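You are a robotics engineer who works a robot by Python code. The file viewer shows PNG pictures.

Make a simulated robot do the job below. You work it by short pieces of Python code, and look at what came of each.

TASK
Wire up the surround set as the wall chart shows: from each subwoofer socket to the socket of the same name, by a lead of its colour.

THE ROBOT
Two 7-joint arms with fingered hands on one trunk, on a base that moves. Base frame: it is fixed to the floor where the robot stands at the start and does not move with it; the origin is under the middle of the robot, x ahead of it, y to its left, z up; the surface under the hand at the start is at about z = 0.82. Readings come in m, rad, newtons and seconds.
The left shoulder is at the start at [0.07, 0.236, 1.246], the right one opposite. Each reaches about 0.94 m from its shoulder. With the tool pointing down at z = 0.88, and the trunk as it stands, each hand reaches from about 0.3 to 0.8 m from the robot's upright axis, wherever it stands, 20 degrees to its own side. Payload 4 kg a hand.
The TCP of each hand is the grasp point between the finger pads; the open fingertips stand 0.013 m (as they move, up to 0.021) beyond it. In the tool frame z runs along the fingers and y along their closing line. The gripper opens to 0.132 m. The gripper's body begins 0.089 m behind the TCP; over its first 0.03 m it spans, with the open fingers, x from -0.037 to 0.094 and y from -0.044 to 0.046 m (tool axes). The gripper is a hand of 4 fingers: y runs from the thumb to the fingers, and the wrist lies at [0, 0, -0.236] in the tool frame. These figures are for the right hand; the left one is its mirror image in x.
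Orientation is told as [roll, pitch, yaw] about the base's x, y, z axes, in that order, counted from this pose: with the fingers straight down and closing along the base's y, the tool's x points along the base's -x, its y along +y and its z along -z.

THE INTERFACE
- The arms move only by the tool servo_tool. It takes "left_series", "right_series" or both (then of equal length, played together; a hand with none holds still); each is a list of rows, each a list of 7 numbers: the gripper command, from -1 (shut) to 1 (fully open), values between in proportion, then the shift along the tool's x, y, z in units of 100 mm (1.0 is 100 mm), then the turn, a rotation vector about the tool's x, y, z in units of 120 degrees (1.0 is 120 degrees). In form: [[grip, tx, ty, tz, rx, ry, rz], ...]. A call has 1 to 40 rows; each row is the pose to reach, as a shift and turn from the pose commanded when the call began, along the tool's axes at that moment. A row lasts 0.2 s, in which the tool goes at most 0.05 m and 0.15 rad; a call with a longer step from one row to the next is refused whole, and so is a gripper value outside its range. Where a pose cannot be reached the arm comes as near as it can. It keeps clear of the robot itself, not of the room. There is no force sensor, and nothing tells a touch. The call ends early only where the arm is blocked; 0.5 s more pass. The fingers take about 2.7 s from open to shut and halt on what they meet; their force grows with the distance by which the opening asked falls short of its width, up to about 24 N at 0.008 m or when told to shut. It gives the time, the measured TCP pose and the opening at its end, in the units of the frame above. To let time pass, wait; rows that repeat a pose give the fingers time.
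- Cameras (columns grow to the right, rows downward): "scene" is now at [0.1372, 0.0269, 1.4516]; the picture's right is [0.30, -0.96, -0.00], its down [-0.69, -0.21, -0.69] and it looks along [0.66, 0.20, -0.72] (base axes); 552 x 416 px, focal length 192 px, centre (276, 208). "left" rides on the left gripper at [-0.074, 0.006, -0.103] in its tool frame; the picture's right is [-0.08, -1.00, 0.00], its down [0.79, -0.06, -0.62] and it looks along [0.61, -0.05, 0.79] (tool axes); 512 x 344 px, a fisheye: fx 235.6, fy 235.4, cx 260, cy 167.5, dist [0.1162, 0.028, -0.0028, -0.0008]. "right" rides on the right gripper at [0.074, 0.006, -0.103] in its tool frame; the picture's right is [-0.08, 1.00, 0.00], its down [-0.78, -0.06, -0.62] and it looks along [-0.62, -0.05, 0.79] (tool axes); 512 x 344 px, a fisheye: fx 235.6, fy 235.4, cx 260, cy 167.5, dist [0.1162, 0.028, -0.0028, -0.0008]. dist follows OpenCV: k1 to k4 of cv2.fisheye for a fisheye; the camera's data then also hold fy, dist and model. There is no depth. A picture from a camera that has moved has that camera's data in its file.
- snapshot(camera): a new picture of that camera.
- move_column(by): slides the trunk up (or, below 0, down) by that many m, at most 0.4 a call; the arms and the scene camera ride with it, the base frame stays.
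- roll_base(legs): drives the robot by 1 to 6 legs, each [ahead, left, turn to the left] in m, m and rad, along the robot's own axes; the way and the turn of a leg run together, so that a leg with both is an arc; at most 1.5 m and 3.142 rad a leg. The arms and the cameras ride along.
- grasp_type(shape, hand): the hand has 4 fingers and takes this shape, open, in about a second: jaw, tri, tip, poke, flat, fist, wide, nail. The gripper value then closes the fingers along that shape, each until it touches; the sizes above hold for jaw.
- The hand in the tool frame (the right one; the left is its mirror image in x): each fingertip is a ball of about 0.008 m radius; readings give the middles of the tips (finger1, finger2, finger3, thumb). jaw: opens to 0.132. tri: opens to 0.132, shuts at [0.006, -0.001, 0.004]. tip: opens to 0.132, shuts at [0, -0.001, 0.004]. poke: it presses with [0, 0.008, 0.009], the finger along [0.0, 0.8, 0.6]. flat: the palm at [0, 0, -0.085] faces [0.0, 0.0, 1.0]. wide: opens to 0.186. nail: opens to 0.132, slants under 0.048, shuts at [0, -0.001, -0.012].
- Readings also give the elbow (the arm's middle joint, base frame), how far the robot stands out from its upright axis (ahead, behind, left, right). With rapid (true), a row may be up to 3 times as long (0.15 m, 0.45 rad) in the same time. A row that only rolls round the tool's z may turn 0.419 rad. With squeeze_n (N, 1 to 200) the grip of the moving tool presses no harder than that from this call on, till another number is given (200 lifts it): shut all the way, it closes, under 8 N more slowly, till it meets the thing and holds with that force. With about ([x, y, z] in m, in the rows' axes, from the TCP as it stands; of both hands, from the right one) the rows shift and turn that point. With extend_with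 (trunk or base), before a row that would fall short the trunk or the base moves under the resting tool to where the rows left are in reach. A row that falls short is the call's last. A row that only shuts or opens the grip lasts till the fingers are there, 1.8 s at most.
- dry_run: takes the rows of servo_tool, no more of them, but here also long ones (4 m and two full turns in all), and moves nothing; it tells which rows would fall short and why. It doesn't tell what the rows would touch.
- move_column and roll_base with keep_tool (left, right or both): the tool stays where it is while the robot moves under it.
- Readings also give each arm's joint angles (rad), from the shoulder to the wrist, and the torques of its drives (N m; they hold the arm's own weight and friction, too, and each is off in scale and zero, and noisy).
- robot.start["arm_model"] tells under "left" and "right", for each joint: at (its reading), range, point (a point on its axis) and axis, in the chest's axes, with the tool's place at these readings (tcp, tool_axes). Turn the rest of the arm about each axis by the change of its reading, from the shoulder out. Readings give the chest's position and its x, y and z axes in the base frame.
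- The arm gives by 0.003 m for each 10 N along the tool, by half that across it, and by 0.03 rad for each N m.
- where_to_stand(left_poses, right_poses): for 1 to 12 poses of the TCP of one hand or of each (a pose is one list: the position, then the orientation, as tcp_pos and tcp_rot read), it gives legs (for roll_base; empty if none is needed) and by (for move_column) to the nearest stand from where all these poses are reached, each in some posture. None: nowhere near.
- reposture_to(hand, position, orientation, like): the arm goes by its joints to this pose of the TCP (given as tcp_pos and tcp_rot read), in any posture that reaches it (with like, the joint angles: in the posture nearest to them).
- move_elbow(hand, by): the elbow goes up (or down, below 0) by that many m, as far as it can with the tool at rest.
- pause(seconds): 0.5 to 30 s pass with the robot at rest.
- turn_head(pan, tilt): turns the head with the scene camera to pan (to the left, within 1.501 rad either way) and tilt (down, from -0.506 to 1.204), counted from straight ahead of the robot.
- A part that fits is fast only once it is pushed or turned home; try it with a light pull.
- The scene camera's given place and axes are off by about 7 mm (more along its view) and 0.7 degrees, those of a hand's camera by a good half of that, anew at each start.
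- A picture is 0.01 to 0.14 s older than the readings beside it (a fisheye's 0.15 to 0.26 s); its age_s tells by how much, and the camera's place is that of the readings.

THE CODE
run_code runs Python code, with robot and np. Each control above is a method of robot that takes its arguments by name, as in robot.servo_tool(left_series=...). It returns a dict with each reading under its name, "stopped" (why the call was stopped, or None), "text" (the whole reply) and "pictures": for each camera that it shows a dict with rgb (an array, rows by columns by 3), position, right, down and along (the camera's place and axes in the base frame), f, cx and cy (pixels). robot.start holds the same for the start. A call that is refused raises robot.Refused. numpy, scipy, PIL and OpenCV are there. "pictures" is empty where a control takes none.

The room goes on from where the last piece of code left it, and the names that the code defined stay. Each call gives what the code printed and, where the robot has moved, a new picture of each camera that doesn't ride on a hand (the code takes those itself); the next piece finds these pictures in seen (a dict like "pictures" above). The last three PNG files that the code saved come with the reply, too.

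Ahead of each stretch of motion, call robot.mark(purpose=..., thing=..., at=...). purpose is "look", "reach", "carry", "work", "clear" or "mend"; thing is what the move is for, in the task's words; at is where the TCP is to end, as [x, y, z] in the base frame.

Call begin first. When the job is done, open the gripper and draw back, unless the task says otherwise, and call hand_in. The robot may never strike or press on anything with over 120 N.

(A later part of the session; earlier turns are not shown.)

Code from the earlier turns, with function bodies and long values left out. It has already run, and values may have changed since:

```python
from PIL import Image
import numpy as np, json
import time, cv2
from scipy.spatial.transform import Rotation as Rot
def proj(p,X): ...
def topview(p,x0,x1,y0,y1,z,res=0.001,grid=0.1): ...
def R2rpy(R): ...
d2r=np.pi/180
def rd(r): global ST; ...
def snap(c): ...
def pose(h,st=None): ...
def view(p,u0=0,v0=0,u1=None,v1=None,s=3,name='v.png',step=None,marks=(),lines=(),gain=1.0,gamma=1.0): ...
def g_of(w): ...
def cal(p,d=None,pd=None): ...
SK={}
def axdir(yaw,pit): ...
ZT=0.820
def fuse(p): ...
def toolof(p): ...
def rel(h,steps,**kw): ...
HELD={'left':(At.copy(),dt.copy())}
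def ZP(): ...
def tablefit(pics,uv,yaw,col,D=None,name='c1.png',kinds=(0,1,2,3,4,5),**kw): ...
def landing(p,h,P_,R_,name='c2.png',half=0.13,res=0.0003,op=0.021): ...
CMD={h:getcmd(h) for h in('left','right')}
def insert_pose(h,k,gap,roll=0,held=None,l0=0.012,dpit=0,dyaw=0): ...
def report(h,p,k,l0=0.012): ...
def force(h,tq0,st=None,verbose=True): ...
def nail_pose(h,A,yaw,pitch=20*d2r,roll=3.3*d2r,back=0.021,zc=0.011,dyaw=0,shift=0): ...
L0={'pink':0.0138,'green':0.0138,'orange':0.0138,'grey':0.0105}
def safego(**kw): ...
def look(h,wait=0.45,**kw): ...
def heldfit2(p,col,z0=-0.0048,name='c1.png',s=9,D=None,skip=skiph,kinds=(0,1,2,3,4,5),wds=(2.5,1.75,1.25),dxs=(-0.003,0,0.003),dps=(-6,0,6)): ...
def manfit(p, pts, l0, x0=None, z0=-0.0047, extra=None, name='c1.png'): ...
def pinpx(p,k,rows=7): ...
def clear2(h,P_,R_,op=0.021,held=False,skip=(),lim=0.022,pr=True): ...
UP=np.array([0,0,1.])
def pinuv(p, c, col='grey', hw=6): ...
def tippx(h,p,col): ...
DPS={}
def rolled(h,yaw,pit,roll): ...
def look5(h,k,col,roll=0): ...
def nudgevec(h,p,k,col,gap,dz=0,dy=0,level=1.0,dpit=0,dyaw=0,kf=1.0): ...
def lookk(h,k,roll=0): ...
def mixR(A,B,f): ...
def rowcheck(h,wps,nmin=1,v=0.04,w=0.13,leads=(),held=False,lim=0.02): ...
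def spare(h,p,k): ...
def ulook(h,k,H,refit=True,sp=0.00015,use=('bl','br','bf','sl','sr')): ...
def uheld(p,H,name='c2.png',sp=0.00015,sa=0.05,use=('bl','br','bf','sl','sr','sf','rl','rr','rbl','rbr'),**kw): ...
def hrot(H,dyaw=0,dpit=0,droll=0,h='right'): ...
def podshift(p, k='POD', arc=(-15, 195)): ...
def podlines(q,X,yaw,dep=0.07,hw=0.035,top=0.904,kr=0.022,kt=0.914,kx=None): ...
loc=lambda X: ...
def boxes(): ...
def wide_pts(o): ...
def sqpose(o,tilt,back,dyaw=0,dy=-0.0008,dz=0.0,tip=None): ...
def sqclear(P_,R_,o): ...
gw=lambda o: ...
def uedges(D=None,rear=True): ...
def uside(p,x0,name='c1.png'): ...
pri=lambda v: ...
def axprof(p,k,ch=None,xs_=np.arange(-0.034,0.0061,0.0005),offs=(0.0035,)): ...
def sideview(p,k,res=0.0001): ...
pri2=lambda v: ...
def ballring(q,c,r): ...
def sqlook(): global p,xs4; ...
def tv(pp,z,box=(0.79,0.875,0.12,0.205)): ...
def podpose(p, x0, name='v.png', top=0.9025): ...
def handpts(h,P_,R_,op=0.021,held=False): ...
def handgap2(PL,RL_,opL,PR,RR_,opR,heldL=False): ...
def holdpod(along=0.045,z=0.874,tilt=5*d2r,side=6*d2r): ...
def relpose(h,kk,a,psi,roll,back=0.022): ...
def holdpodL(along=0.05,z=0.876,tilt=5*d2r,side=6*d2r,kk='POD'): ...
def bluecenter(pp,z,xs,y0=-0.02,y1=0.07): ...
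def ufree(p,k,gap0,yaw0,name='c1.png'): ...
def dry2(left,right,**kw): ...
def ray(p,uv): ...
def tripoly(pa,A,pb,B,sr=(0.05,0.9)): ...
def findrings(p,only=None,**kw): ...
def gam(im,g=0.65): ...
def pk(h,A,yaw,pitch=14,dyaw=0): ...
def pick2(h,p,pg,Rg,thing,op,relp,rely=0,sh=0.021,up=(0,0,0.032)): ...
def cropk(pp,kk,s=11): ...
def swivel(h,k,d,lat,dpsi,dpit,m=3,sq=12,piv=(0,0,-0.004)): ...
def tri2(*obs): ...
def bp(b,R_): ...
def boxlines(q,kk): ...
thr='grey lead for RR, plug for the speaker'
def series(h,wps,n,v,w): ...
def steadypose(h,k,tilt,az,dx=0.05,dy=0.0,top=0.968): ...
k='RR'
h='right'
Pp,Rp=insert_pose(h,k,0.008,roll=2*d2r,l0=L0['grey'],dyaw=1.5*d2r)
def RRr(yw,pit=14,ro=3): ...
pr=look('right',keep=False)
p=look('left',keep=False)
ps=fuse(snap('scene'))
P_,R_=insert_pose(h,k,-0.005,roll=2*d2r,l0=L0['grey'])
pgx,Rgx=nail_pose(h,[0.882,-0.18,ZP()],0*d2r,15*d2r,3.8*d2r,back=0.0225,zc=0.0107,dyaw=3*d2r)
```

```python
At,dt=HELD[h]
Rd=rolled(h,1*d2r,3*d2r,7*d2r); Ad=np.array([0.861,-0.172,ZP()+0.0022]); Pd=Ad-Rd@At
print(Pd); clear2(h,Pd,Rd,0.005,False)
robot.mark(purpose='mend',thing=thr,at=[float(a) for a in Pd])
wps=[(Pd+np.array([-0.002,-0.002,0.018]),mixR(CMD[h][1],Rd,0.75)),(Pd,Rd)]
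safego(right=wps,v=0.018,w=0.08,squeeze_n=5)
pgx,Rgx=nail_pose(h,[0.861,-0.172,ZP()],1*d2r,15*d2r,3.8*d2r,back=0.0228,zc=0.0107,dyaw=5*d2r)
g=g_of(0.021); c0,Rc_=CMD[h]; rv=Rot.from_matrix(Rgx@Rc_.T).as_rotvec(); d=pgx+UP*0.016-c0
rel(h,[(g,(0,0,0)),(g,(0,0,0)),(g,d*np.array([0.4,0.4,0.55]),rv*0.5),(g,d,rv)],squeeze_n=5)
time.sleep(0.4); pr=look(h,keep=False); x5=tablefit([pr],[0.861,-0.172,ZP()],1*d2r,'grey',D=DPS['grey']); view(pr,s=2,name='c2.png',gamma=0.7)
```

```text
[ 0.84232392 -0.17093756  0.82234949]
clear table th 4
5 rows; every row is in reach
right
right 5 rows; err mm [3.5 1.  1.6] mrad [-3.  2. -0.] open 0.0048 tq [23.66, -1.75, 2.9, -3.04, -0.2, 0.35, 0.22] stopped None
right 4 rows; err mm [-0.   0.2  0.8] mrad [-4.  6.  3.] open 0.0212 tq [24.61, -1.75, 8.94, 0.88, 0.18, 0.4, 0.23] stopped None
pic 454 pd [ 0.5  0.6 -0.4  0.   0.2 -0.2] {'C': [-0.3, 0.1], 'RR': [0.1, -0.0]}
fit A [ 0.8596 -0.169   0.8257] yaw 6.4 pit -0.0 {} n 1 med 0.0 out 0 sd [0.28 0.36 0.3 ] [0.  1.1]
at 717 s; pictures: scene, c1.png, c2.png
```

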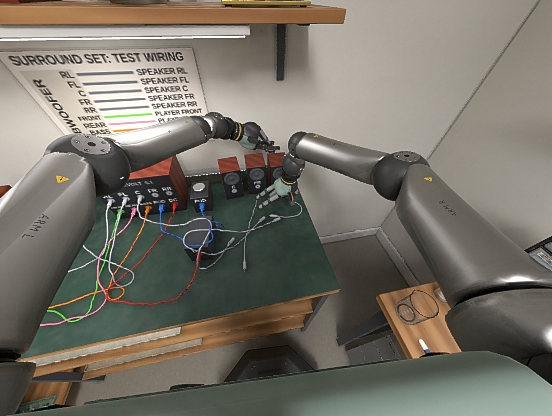

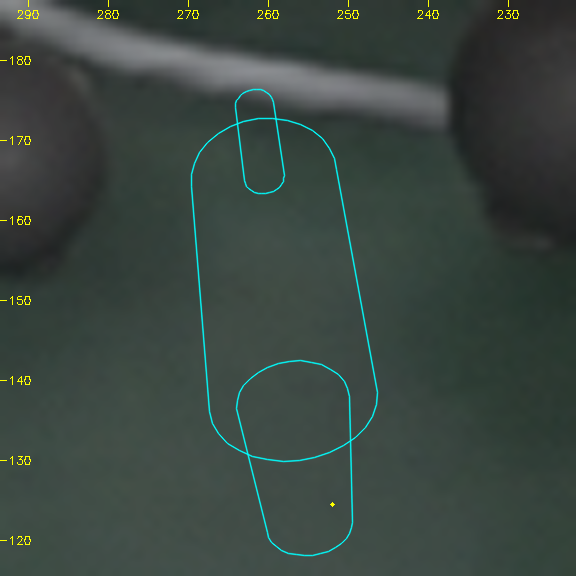

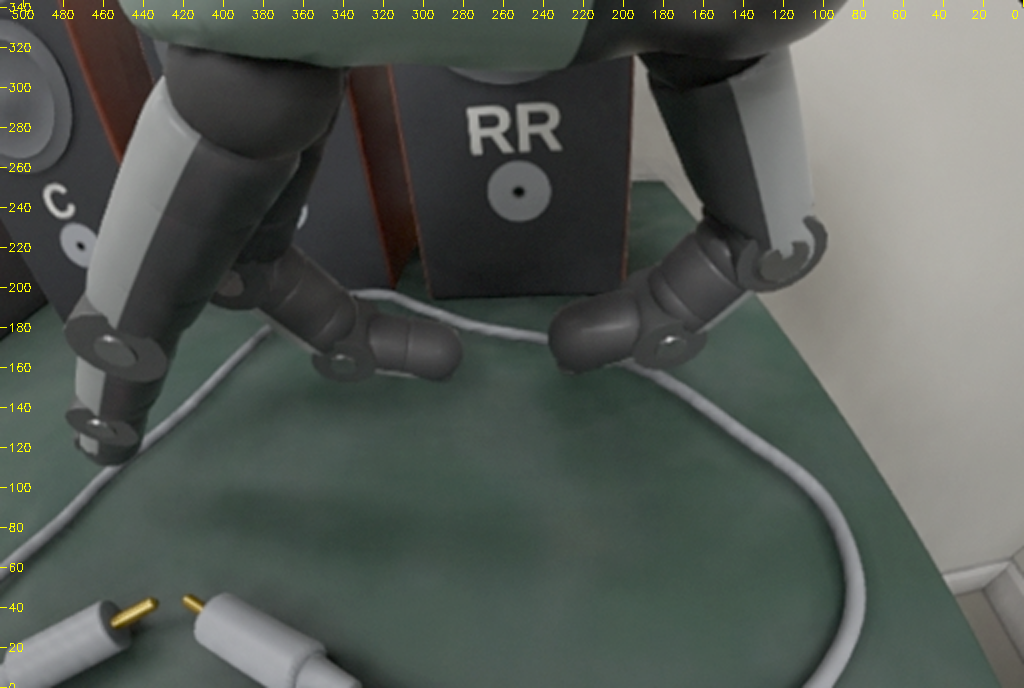

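```python
ps=fuse(snap('scene'))
Image.fromarray(gam(topview(cal(ps),0.62,0.95,-0.3,0.1,ZT+0.003,0.0004,0.05),0.8)).save('v.png')
x5=tablefit([pr],(407,35),58*d2r,'grey',D=DPS['grey'],name='c1.png')
x4l=tablefit([pr],(453,31),-42*d2r,'grey',D=DPS['grey'],name='c2.png')
```

```text
fit A [ 0.772  -0.1091  0.8253] yaw 58.5 pit -2.6 {} n 25 med 0.46 out 8 sd [0.15 0.27 0.28] [0.2 0.7]
fit A [ 0.7678 -0.0856  0.8259] yaw -51.5 pit -0.2 {} n 39 med 0.13 out 1 sd [0.09 0.29 0.26] [0.4 0.4]
at 717 s; pictures: v.png, c1.png, c2.png
```

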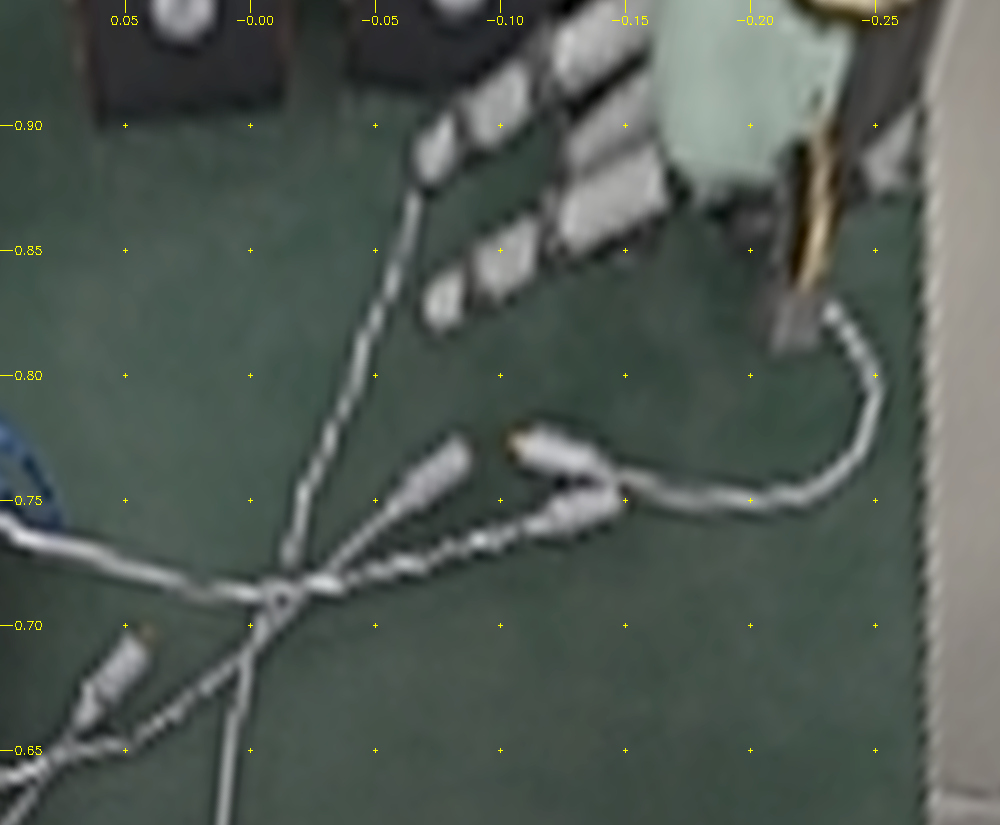

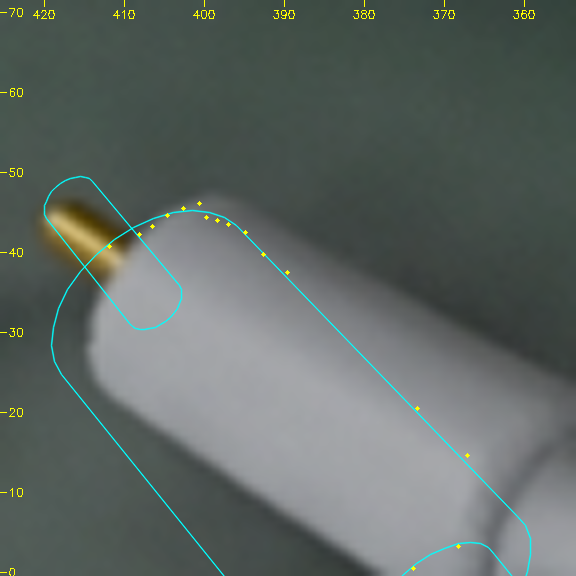

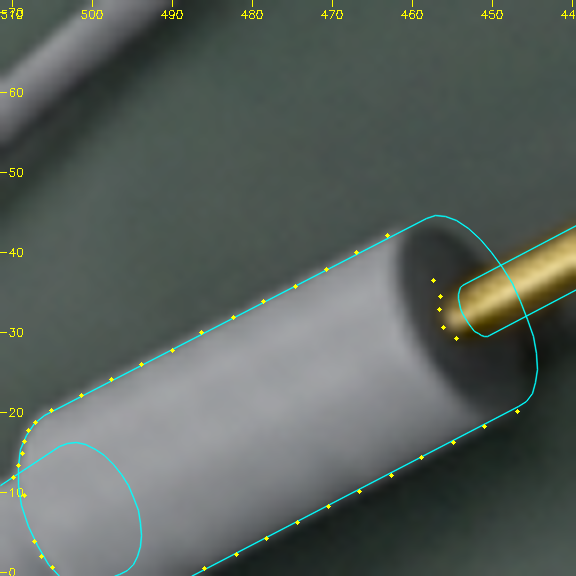

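```python
x5=tablefit([pr],(408,34),70*d2r,'grey',D=DPS['grey'],name=None)
A5=x5[:3]; y5=x5[3]
pgx,Rgx=nail_pose(h,A5,y5,14*d2r,3.8*d2r,back=0.008,zc=0.0107,dyaw=48*d2r-y5)
wps=[(np.array([0.81,-0.15,0.862]),mixR(CMD[h][1],Rgx,0.45),g_of(0.02)),(pgx+np.array([-0.003,-0.003,0.034]),Rgx)]
rowcheck(h,wps,lim=0.03)
robot.mark(purpose='mend',thing=thr,at=[float(a) for a in pgx])
safego(right=wps)
pr=look(h,keep=False); x5=tablefit([pr],A5,y5,'grey',D=DPS['grey'])
pgx,Rgx=nail_pose(h,x5[:3],x5[3],14*d2r,3.8*d2r,back=0.008,zc=0.0107,dyaw=48*d2r-x5[3])
landing(pr,h,pgx,Rgx,op=0.02,name='c2.png',half=0.12,res=0.00022)
```

```text
fit A [ 0.7722 -0.1111  0.8258] yaw 70.9 pit -0.3 {} n 64 med 0.1 out 5 sd [0.09 0.2  0.2 ] [0.1 0.4]
right 8 rows {}
8 rows; every row is in reach
right
right 8 rows; err mm [-1.   0.6 -0.9] mrad [ 1. -4.  3.] open 0.0212 tq [22.74, -1.99, 10.07, 0.8, 0.24, 0.52, 0.2] stopped None
pic 456 pd [ 1.2 -2.3  0.1 -0.2 -0.4 -3.1] {'C': [-0.2, 0.1], 'FR': [-0.1, -0.0], 'RR': [0.0, -0.0]}
fit A [ 0.7723 -0.1113  0.8253] yaw 70.5 pit -1.1 {} n 78 med 0.14 out 9 sd [0.18 0.24 0.25] [0.2 0.5]
bottoms mm: th 0.1  thD 7.0  thP 30.0  f2 2.6  f2D 11.4  f2P 37.4  f1 3.6  f1D 14.1  f3 14.7  f3D 25.2  f3P 49.9  f3K 84.6  cam 61.3
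at 719 s; pictures: scene, c1.png, c2.png
```

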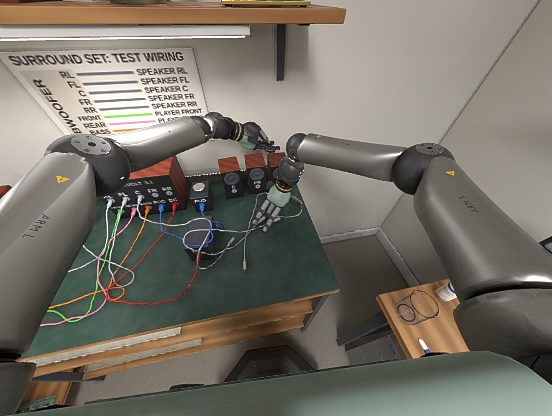

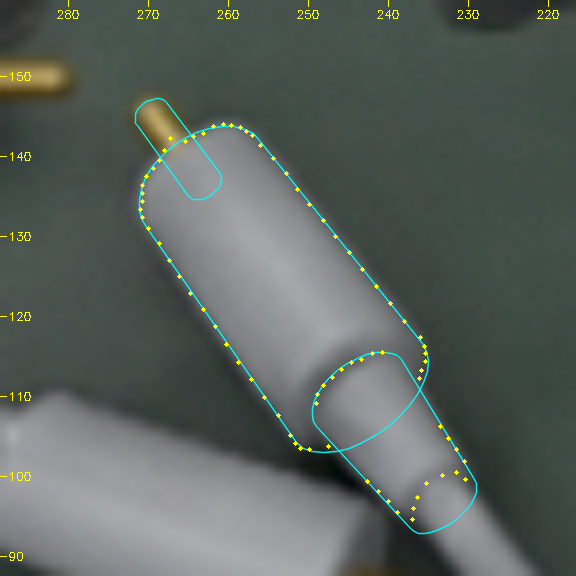

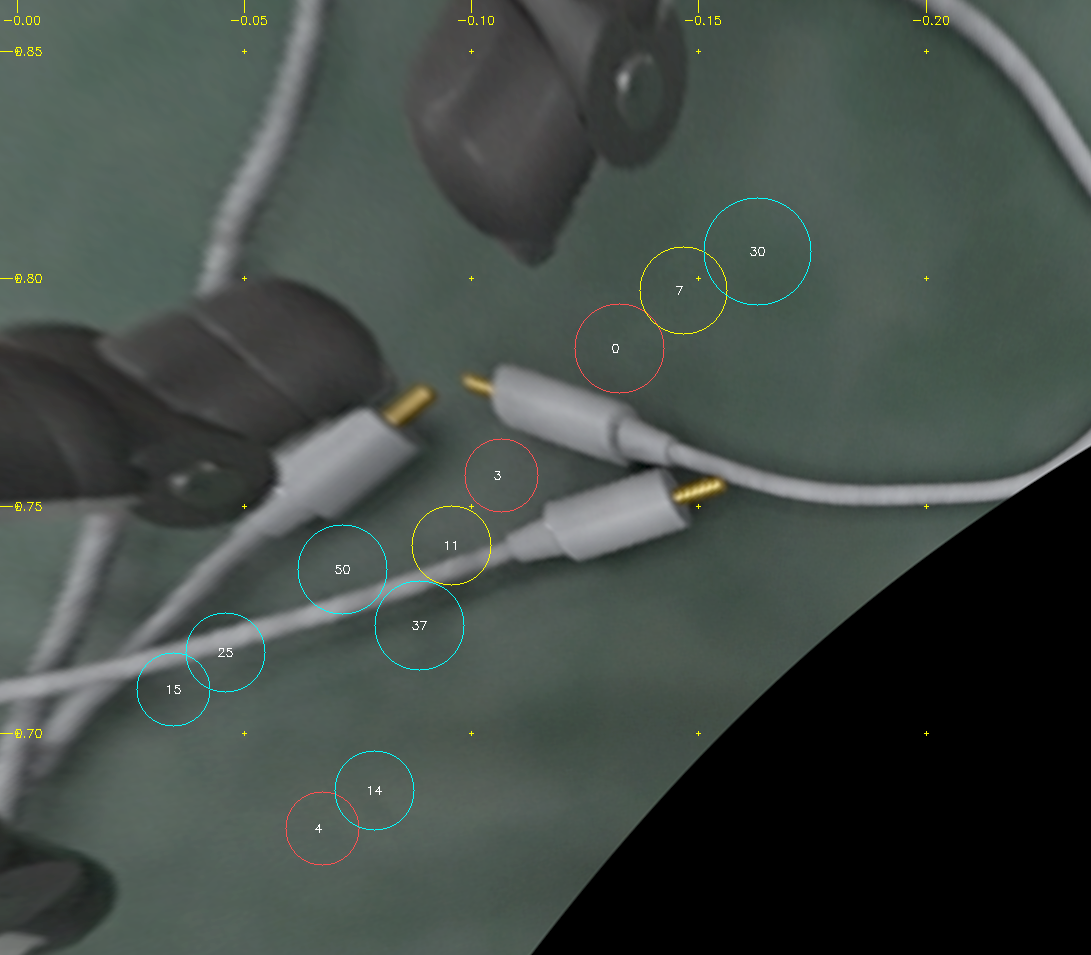

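```python
off=pose(h)[0]-CMD[h][0]
t=pgx+np.array([0.001,-0.003,0.0006])-0.5*np.array([1,1,0])*(toolof(pr)[0]-CMD[h][0]); c0,Rc_=CMD[h]; d=t-c0; g=g_of(0.02)
rv=Rot.from_matrix(Rgx@Rc_.T).as_rotvec(); rv2=rv+np.array([0,0,6*d2r])
robot.mark(purpose='mend',thing=thr,at=[float(a) for a in t+np.array([0.025,-0.022,0])])
rel(h,[(g,d*0.4,rv),(g,d*0.8,rv),(g,d,rv),(g,d+np.array([0.003,-0.003,0]),rv),(g,d+np.array([0.009,-0.009,0]),rv*0.7+rv2*0.3),(g,d+np.array([0.017,-0.0155,0]),rv*0.3+rv2*0.7),(g,d+np.array([0.024,-0.021,0]),rv2)],squeeze_n=5)
pr=look(h,keep=False); view(pr,180,90,340,240,s=6,name='c2.png',gamma=0.7)
```

```text
right 7 rows; err mm [0.2 0.2 1.4] mrad [3. 3. 2.] open 0.0212 tq [24.32, -1.69, 8.81, 0.9, 0.11, 0.4, 0.3] stopped None
pic 457 pd [-0.4  1.  -1.4  0.8  0.9  0.1] {'C': [-0.4, 0.2], 'FR': [0.4, 0.0], 'RR': [0.1, -0.5]}
at 721 s; pictures: scene, c2.png
```

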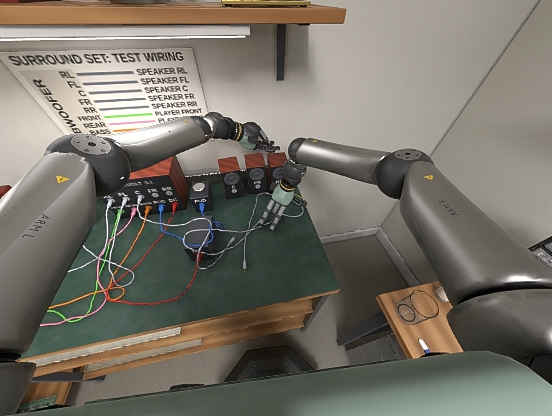

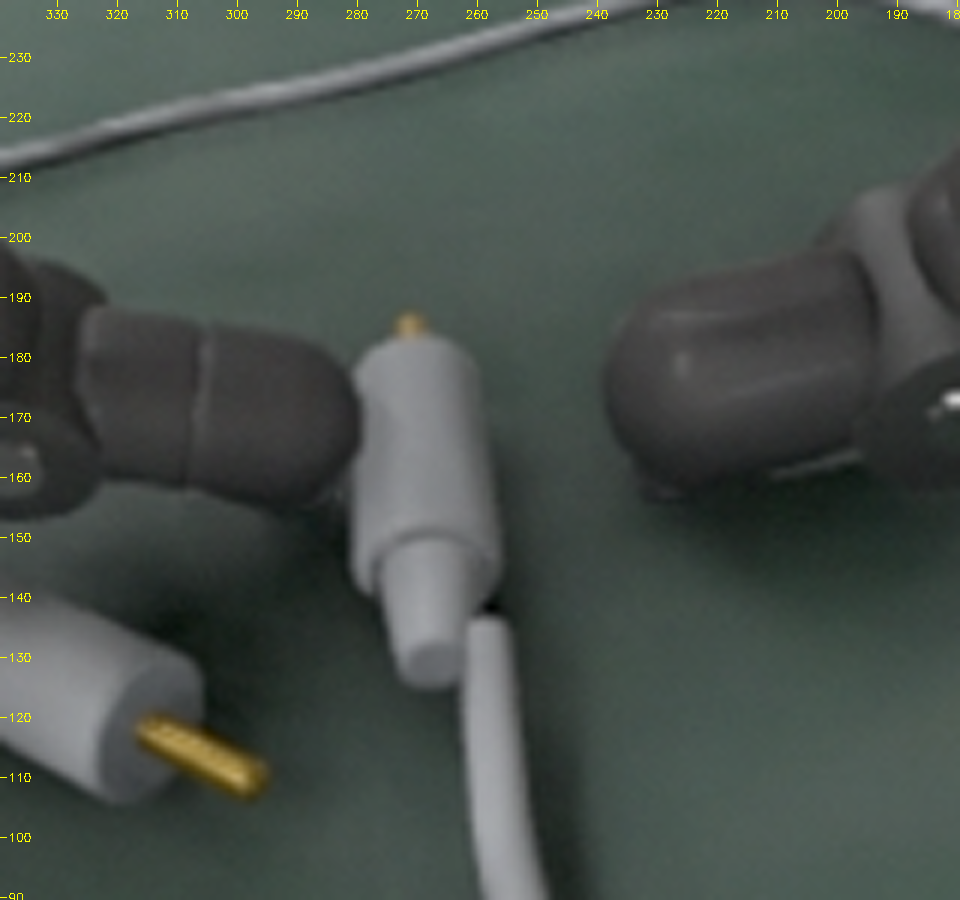

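```python
time.sleep(1.0)
pr=look(h,keep=False); view(pr,180,60,340,210,s=6,name='c2.png',gamma=0.7); view(pr,s=2,name='c1.png',gamma=0.7); print(pr.get('age_s'))
```

```text
pic 458 pd [-0.4  1.  -1.3  0.8  0.9  0.1] {'C': [-0.4, 0.2], 'FR': [0.4, 0.0], 'RR': [0.1, -0.5]}
0.245
at 721 s; pictures: c2.png, c1.png
```

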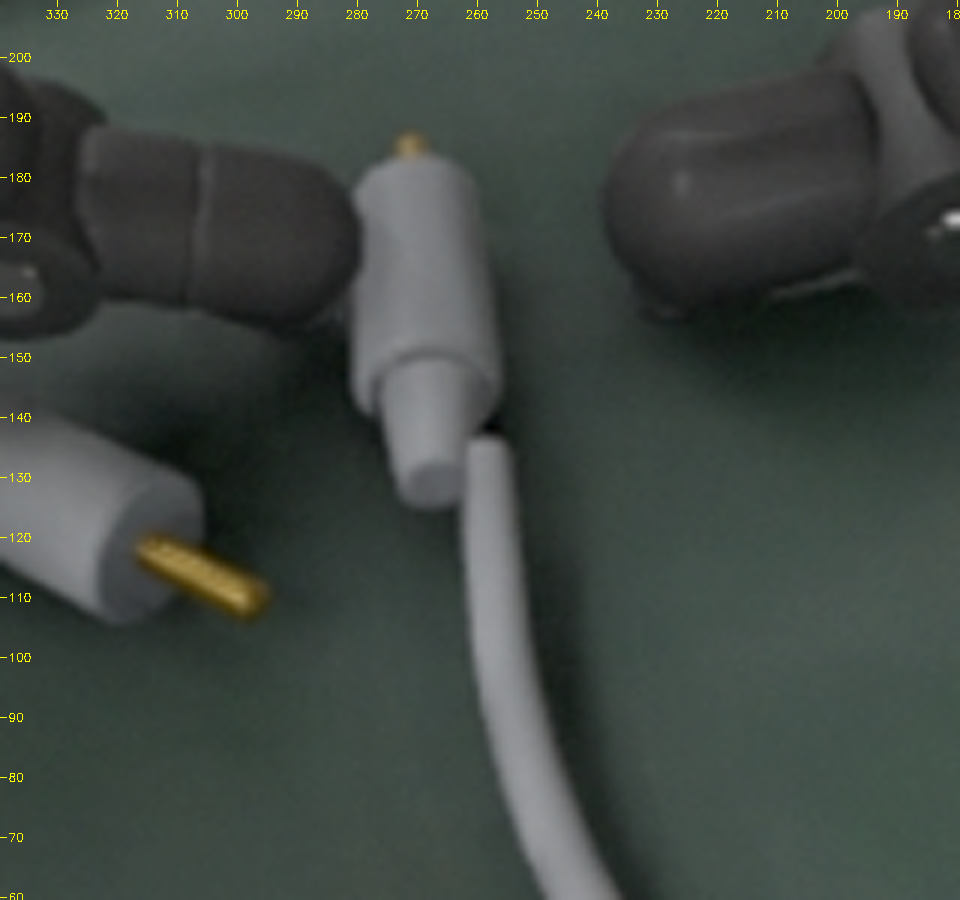

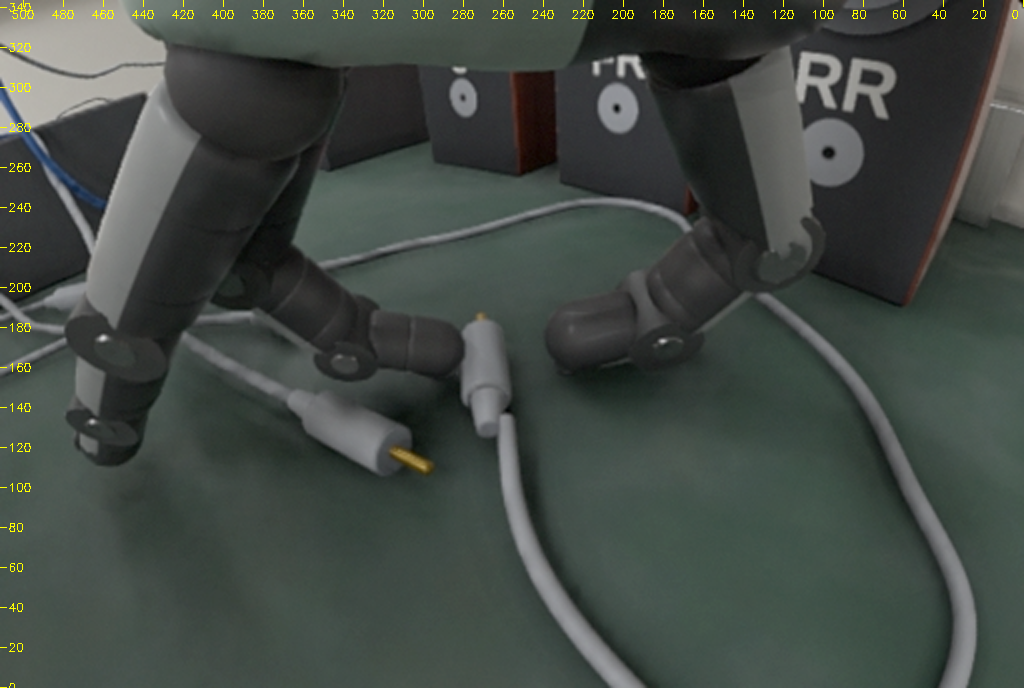

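```python
x5=tablefit([pr],(271,177),54*d2r,'grey',D=DPS['grey'])
P_,R_=toolof(pr); print('in tool',(R_.T@(x5[:3]-P_)*1000).round(1),'hand heading',R2rpy(R_)/d2r,'TCP',P_,'cmd',CMD[h][0])
pgx,Rgx=nail_pose(h,x5[:3],x5[3],15*d2r,3.8*d2r,back=0.0228,zc=0.0107,dyaw=5*d2r); print(pgx,(pgx-P_)*1000)
landing(pr,h,pgx,Rgx,op=0.02,name='c2.png',half=0.12,res=0.00022)
```

```text
fit A [ 0.7954 -0.1287  0.8253] yaw 53.9 pit -0.7 {} n 71 med 0.17 out 4 sd [0.19 0.27 0.2 ] [0.1 0.3]
in tool [-8.8  5.6 -3.1] hand heading [  4.31824393 -13.99264424  53.17775228] TCP [ 0.79512089 -0.13810581  0.81976943] cmd [ 0.7956897  -0.13956141  0.81966217]
[ 0.78322429 -0.14425914  0.81911449] [-11.89659849  -6.15333757  -0.65493714]
bottoms mm: th 0.1  thD 7.0  thP 29.8  f2 2.6  f2D 11.4  f2P 37.2  f1 3.2  f1D 13.7  f3 15.1  f3D 25.6  f3P 50.1  f3K 84.6  cam 59.5
at 721 s; pictures: c1.png, c2.png
```

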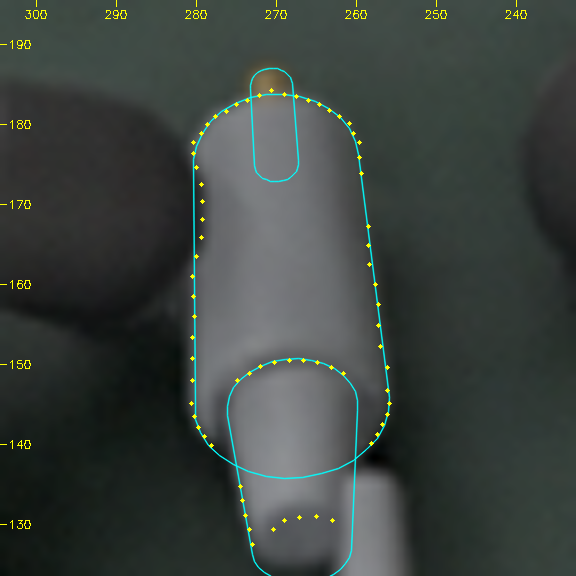

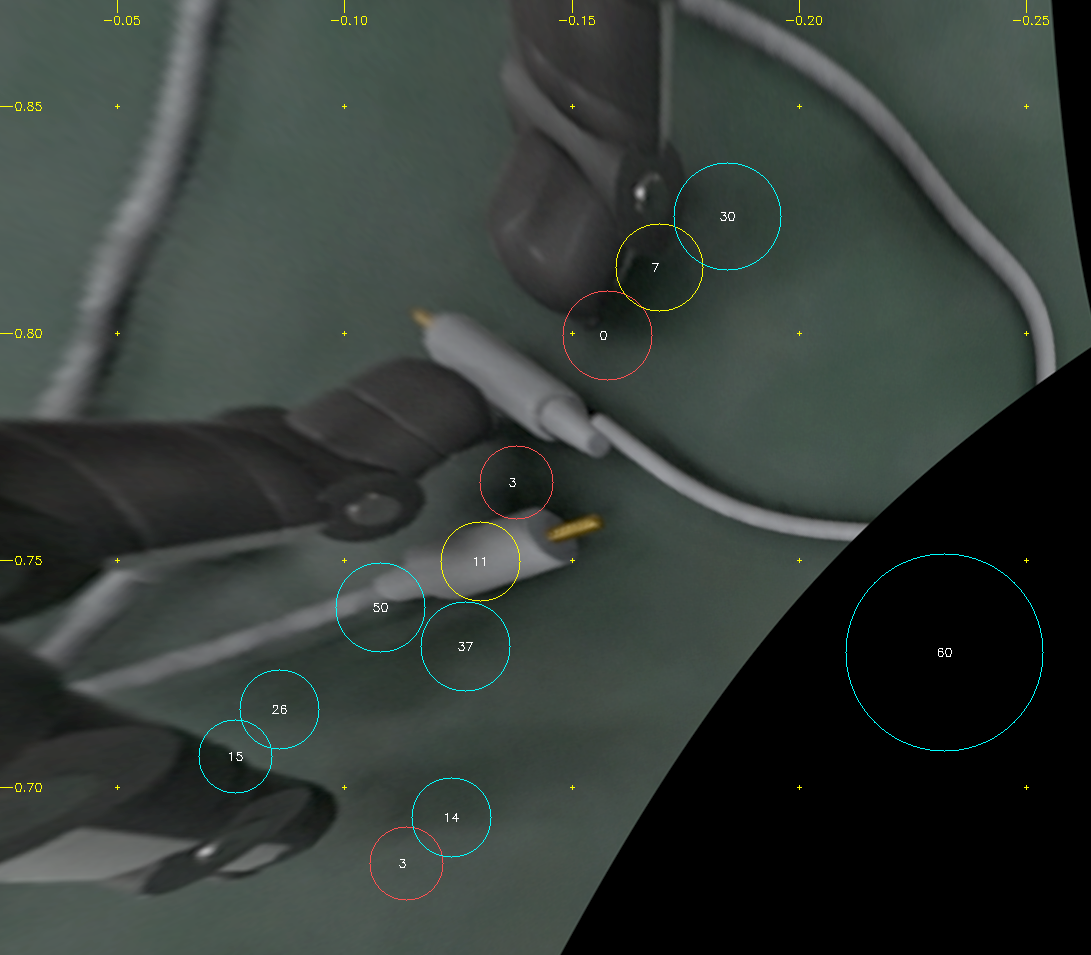

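```python
nrm=axdir(x5[3]-np.pi/2-0.08,0); ax=axdir(x5[3]-0.14,0); g=g_of(0.02); rvz=np.array([0,0,-4*d2r])
d1=nrm*0.02; d2=d1-nrm*0.004-ax*0.0135
rel(h,[(g,d1*0.4,rvz*0.3),(g,d1*0.8,rvz*0.7),(g,d1,rvz),(g,d1-nrm*0.004-ax*0.003,rvz),(g,d2,rvz)],squeeze_n=5)
pr=look(h,keep=False); view(pr,180,90,340,240,s=6,name='c2.png',gamma=0.7)
```

```text
right 5 rows; err mm [ 1.1 -0.6 -1.2] mrad [-4.  4.  4.] open 0.0213 tq [23.48, -1.84, 8.7, 0.25, 0.12, 0.54, 0.22] stopped None
pic 459 pd [-0.1  0.   0.2 -0.  -0.2  0.3] {'C': [0.1, -0.1], 'FR': [-0.0, 0.1]}
at 723 s; pictures: scene, c2.png
```

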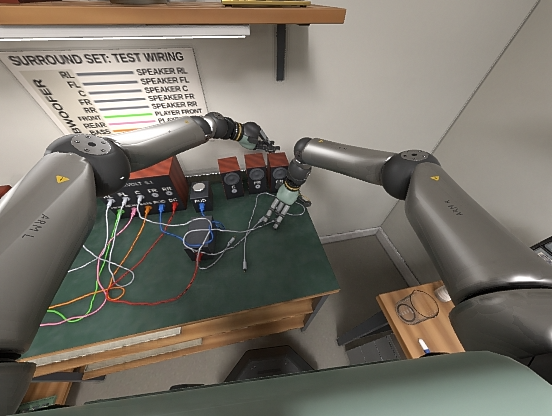

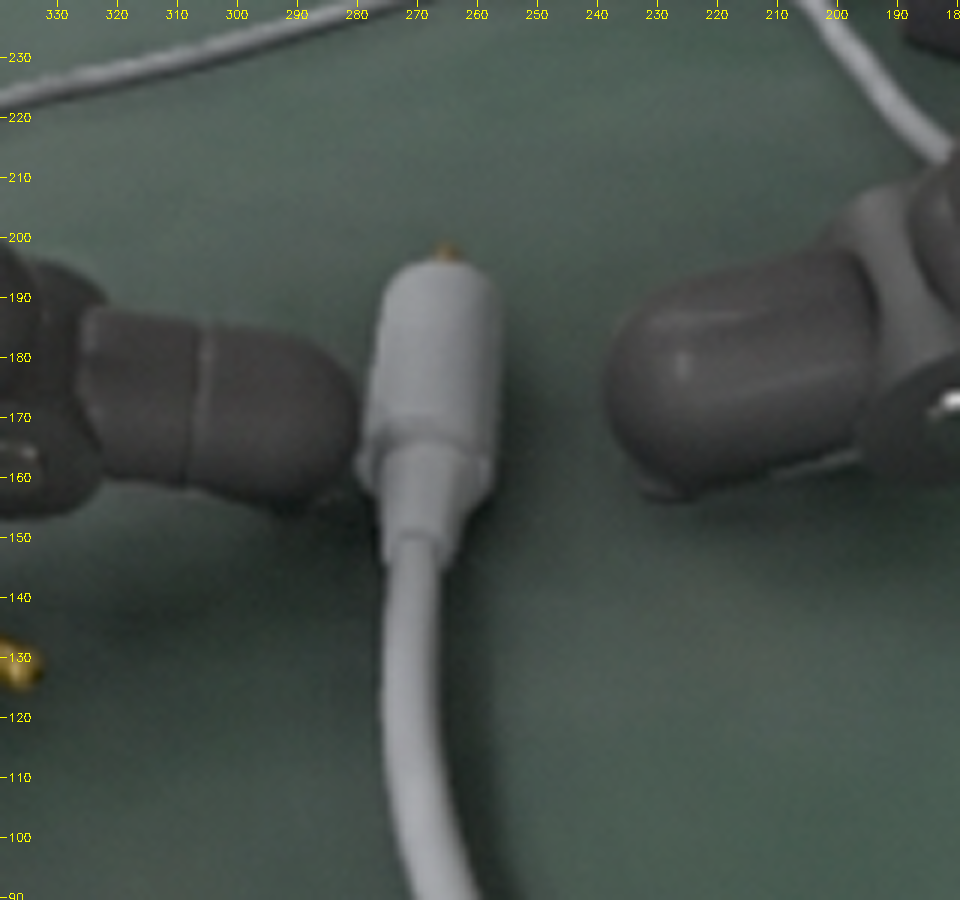

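```python
x5=tablefit([pr],(266,190),44*d2r,'grey',D=DPS['grey'])
P_,R_=toolof(pr); print('in tool',(R_.T@(x5[:3]-P_)*1000).round(1),'hand heading',R2rpy(R_)/d2r,'TCP',P_,'cmd',CMD[h][0])
pgx,Rgx=nail_pose(h,x5[:3],x5[3],15*d2r,3.8*d2r,back=0.0228,zc=0.0107,dyaw=6*d2r); print(pgx,(pgx-P_)*1000, R2rpy(Rgx)/d2r)
```

```text
fit A [ 0.8094 -0.1441  0.8255] yaw 43.9 pit -1.3 {} n 76 med 0.21 out 0 sd [0.25 0.29 0.21] [0.1 0.3]
in tool [-20.1   2.5  -1.4] hand heading [  3.92974559 -13.69127359  49.31082909] TCP [ 0.79872882 -0.1602364   0.81925999] cmd [ 0.79843755 -0.15968093  0.81966217]
[ 0.79459408 -0.15727378  0.81911449] [-4.13473799  2.96261148 -0.14549586] [  3.93363579 -14.96625002  48.90660878]
at 723 s; pictures: c1.png
```

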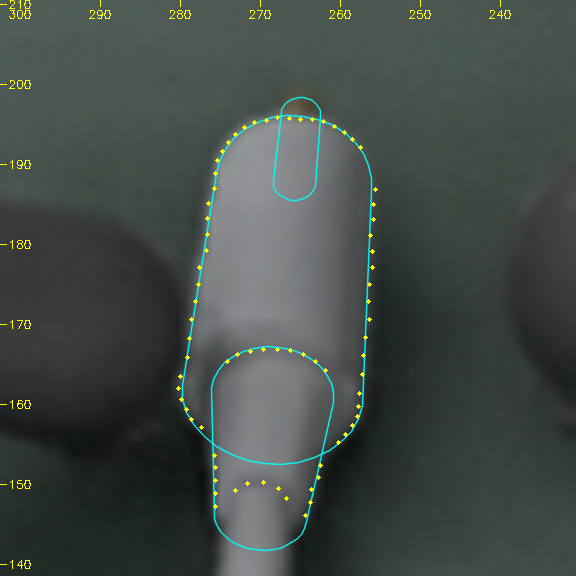

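```python
d=pgx-P_; lat=axdir(x5[3]+np.pi/2,0); d=d-0.45*(d@lat)*lat; d[2]=-0.0003; rv=Rot.from_matrix(Rgx@R_.T).as_rotvec()
robot.mark(purpose='reach',thing=thr,at=[float(a) for a in pgx])
rel(h,[(g_of(0.016),d,rv),(-1,d,rv),(-1,d,rv)],squeeze_n=5); print(ST['right_opening'],ST['right_fingertips'])
if 0.003<ST['right_opening']<0.009:
    robot.mark(purpose='carry',thing=thr,at=[float(a) for a in Pp])
    up=np.array([0.008,-0.002,0.028]); rel(h,[(-1,up*np.array([f*f,f*f,f])) for f in(0.2,0.5,1)],squeeze_n=5)
    HELD[h]=(np.array([-0.0215,-0.002,0.0005]),np.array([-np.cos(14*d2r),-0.06,np.sin(14*d2r)]))
    pr=look(h,keep=False); heldfit2(pr,'grey',name='c2.png',D=DPS['grey']); print(ST['right_opening'])
```

```text
right 3 rows; err mm [-0.3 -0.1  1. ] mrad [-4.  6.  0.] open 0.0071 tq [23.59, -1.61, 8.64, 0.19, 0.2, 0.16, 0.15] stopped None
0.0071 [[0.0233, 0.0957, -0.0062], [0.0001, 0.011, -0.0112], [-0.0232, 0.0878, -0.0011], [-0.0002, -0.0139, -0.0131]]
right 3 rows; err mm [-0.9 -0.4  1. ] mrad [-7.  3.  1.] open 0.007 tq [23.44, -1.99, 9.5, 0.01, 0.19, 0.52, 0.28] stopped None
pic 460 pd [-0.7  0.1 -3.1 -1.   1.5  0.8] {'C': [0.1, -0.0], 'FR': [-0.0, -0.2]}
held: score 26 of 45; in tool [-22.3  -0.8   0.9] rel pitch 14.2 yaw -0.9 axis at x=0 [ 0.  -0.4 -4.8]
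0.007
at 726 s; pictures: scene, c2.png
```

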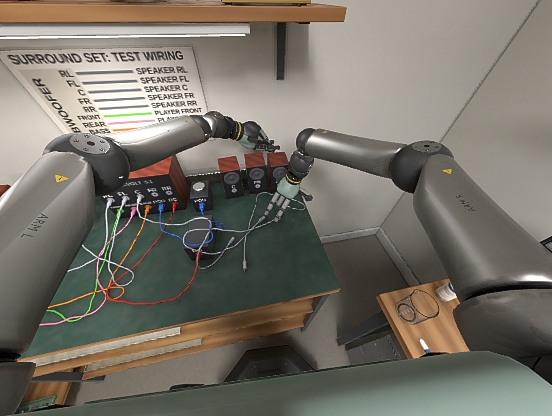

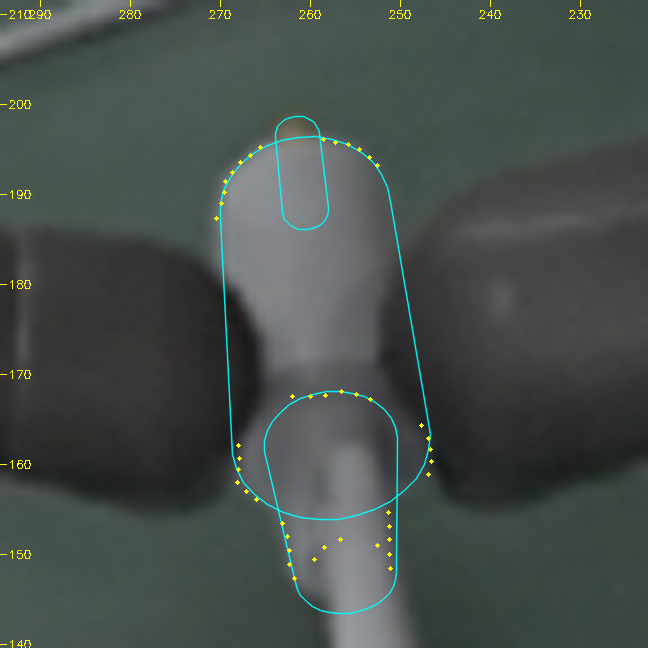

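```python
Pp,Rp=insert_pose(h,k,0.009,roll=2*d2r,l0=L0['grey'],dyaw=1.0*d2r); print(Pp,R2rpy(Rp)/d2r)
P_,R_=insert_pose(h,k,-0.005,roll=2*d2r,l0=L0['grey'],dyaw=1.0*d2r); clear2(h,P_,R_,0.006,False)
Ps,Rs=steadypose('left','RR',62,108,0.049,0.004); clear2('left',Ps+UP*0.009,Rs,0.02,lim=0.03); print(handgap2(Ps,Rs,0.02,P_,R_,0.006))
wr=[(np.array([0.825,-0.172,0.858]),mixR(CMD[h][1],Rp,0.6)),(Pp,Rp)]; rowcheck(h,wr,held=True,lim=0.03)
wl=[(Ps+UP*0.009,Rs)]
robot.mark(purpose='carry',thing=thr,at=[float(a) for a in Pp])
safego(left=wl,right=wr,v=0.02,w=0.11)
pr=lookk(h,k,2*d2r); heldfit2(pr,'grey',name='c2.png',D=DPS['grey']); report(h,pr,k,L0['grey']); print(ST['right_opening'],ST['left_fingertips'])
p=look('left',keep=False); view(p,s=2,name='c1.png',gamma=0.75,lines=boxlines(cal(p),'RR'))
```

```text
[ 0.86342085 -0.17626551  0.85962686] [  1.94281388 -14.19256663   0.95935815]
clear RR body-25,-30,-105 12 | FR f3 14
clear wall cam 15 | FR f1P 20 | RR f1D 22
(0.025, 'f3P', 'body-25,30,-105')
right 8 rows {'FR': (25.0, 'f3', 7), 'RR': (26.0, 'f3P', 7)}
10 rows; every row is in reach
left
  least gap between hands 0.033
left 10 rows; err mm [-1.2 -0.5  0.4] mrad [ 0.  5. -0.] open 0.0001 tq [35.74, 0.88, 5.82, -4.53, 1.81, -0.2, -0.15] stopped None
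right 10 rows; err mm [ 0.2  0.8 -0.6] mrad [ 1. -1.  9.] open 0.007 tq [25.05, -1.32, 7.89, 0.91, 0.21, 0.3, 0.24] stopped None
pic 461 ring [260.6 201.8] n 59 others ['C'] pd [ 0.3  0.5  0.1 -0.1 -0.2  0.3] dist 162.5 by size 163.0
held: score 27 of 44; in tool [-22.2  -0.6   0.3] rel pitch 11.8 yaw -0.4 axis at x=0 [ 0.  -0.4 -4.4]
tip - socket mm: depth -8.6 left 1.1 up 1.7 | axis yaw 1.9 pitch 2.4
0.007 [[-0.0229, 0.0096, 0.0147], [-0.0002, 0.0338, 0.0162], [0.0229, 0.0097, 0.014], [0.0, 0.0227, 0.0014]]
pic 462 no rings
at 729 s; pictures: scene, c2.png, c1.png
```

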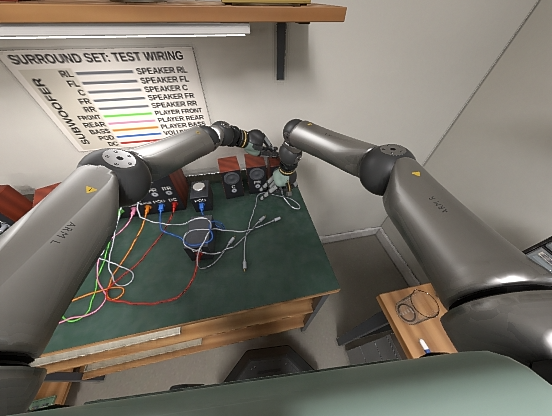

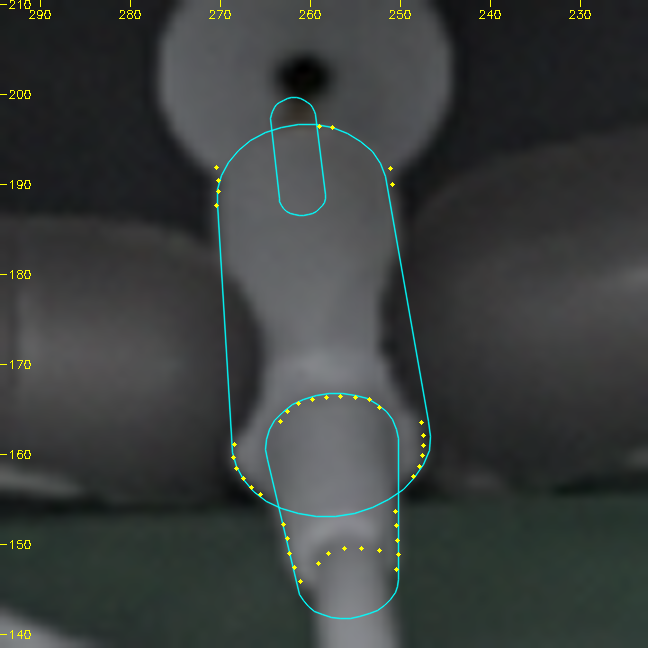

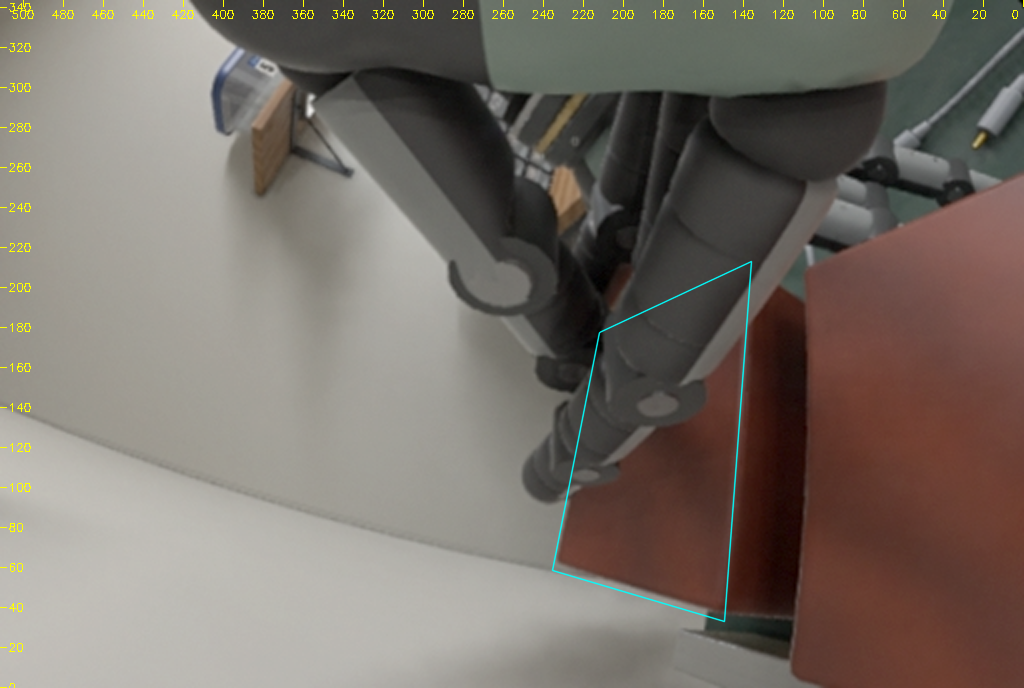

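```python
tqL=ST['left_joint torques']; robot.mark(purpose='work',thing='speaker RR, steadied from above',at=[float(a) for a in Ps])
d=np.array([-0.002,0.005,-0.024]); rel('left',[(1.0,d*f) for f in(0.3,0.6,0.85,1)]); force('left',tqL); print(ST['left_fingertips'])
c_old=proj(cal(pr),SK[k])[0]
pr=lookk(h,k,2*d2r); print(c_old); report(h,pr,k,L0['grey'])
view(pr,235,135,285,220,s=11,name='c2.png',gamma=0.6,gain=1.2,step=5)
```

```text
left 4 rows; err mm [-0.9 -0.5 14.2] mrad [-11.  -9.  -3.] open 0.0001 tq [18.38, 0.78, -0.87, 0.26, -2.57, 0.49, -0.13] stopped None
left cmd [ 0.9511 -0.1682  0.9956] [-1.0788 -0.002   0.3146] res 0.001 meas [0.9506, -0.1685, 1.0095] [-1.095, -0.005, 0.311] 1.0
force on world N [  2.6  -2.8 -20.9] res [-2.1   1.16  0.51  0.37  0.08 -0.03  0.02]
[[-0.0229, 0.0096, 0.0147], [-0.0004, 0.0256, 0.0176], [0.0229, 0.0097, 0.014], [0.0007, 0.0174, 0.004]]
pic 463 ring [260.3 201.6] n 60 others ['C'] pd [ 0.6  0.1  0.6 -0.9 -0.7  0.3] dist 164.7 by size 165.1
[260.62061677 201.78916056]
tip - socket mm: depth -10.4 left 1.3 up 2.9 | axis yaw 1.9 pitch 2.5
at 730 s; pictures: scene, c2.png
```

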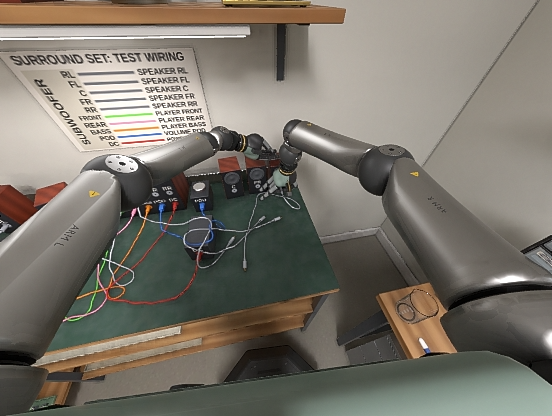

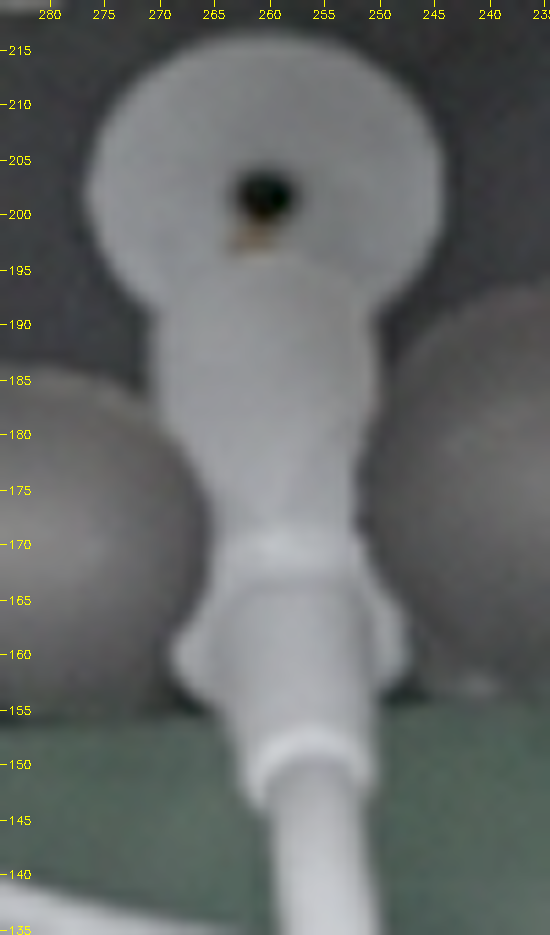

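```python
robot.mark(purpose='work',thing=thr,at=[float(a) for a in insert_pose(h,k,-0.005,roll=2*d2r,l0=L0['grey'])[0]])
sh,rv=nudgevec(h,pr,k,'grey',0.0015,dz=0.0004,dyaw=1.0*d2r,dpit=1.0*d2r)
rel(h,[(-1,sh*0.55,rv*0.55),(-1,sh,rv)],squeeze_n=8)
pr=look5(h,k,'grey',2*d2r); pinpx(pr,k); print(tippx(h,pr,'grey'),pinuv(pr,tippx(h,pr,'grey'))); spare(h,pr,k)
```

```text
nudge [ 8.8 -0.9 -1.7] [ 0.   1.5 -0.9]
right 2 rows; err mm [ 0.9 -1.7 -0.1] mrad [-3. -1.  6.] open 0.0055 tq [25.78, -1.79, 6.05, 0.47, 0.19, 0.28, 0.27] stopped None
pic 464 ring [263.4 198.5] n 60 others [] pd [ 0.2  0.8  0.4  0.3 -0.4  0.5] dist 153.2 by size 154.1
tip - socket mm: depth 0.5 left -0.9 up -1.1 | axis yaw 1.0 pitch 1.0
hole [263.4 198.5] cols from 269
202 [59 56 54 50 46 43 42 41 41 41 40 41 40]
201 [58 55 48 39 31 25 21 26 34 36 38 38 39]
200 [57 54 43 26 12  6  7 12 21 29 35 36 37]
199 [55 51 36 14  3  7 15 16 17 26 32 34 36]
198 [54 50 33 11  5 18 28 28 25 25 30 33 36]
197 [54 51 39 21 17 27 37 38 34 31 36 38 39]
196 [54 54 49 38 36 43 52 54 53 51 52 52 47]
195 [56 56 56 55 56 59 59 58 58 56 56 55 54]
194 [58 59 58 60 61 61 60 58 59 58 56 55 55]
193 [58 57 58 61 61 61 61 60 59 56 56 56 56]
[261.99791423 197.59694548] [262.68 198.18   3.75]
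spare tips [[23.6, 83.7, 2.1], [-22.8, 86.1, 0.7]] front gap mm [47.7  2.9] world [[0.849, -0.094, 0.854], [0.894, -0.091, 0.865]]
at 732 s; pictures: scene, c2.png
```

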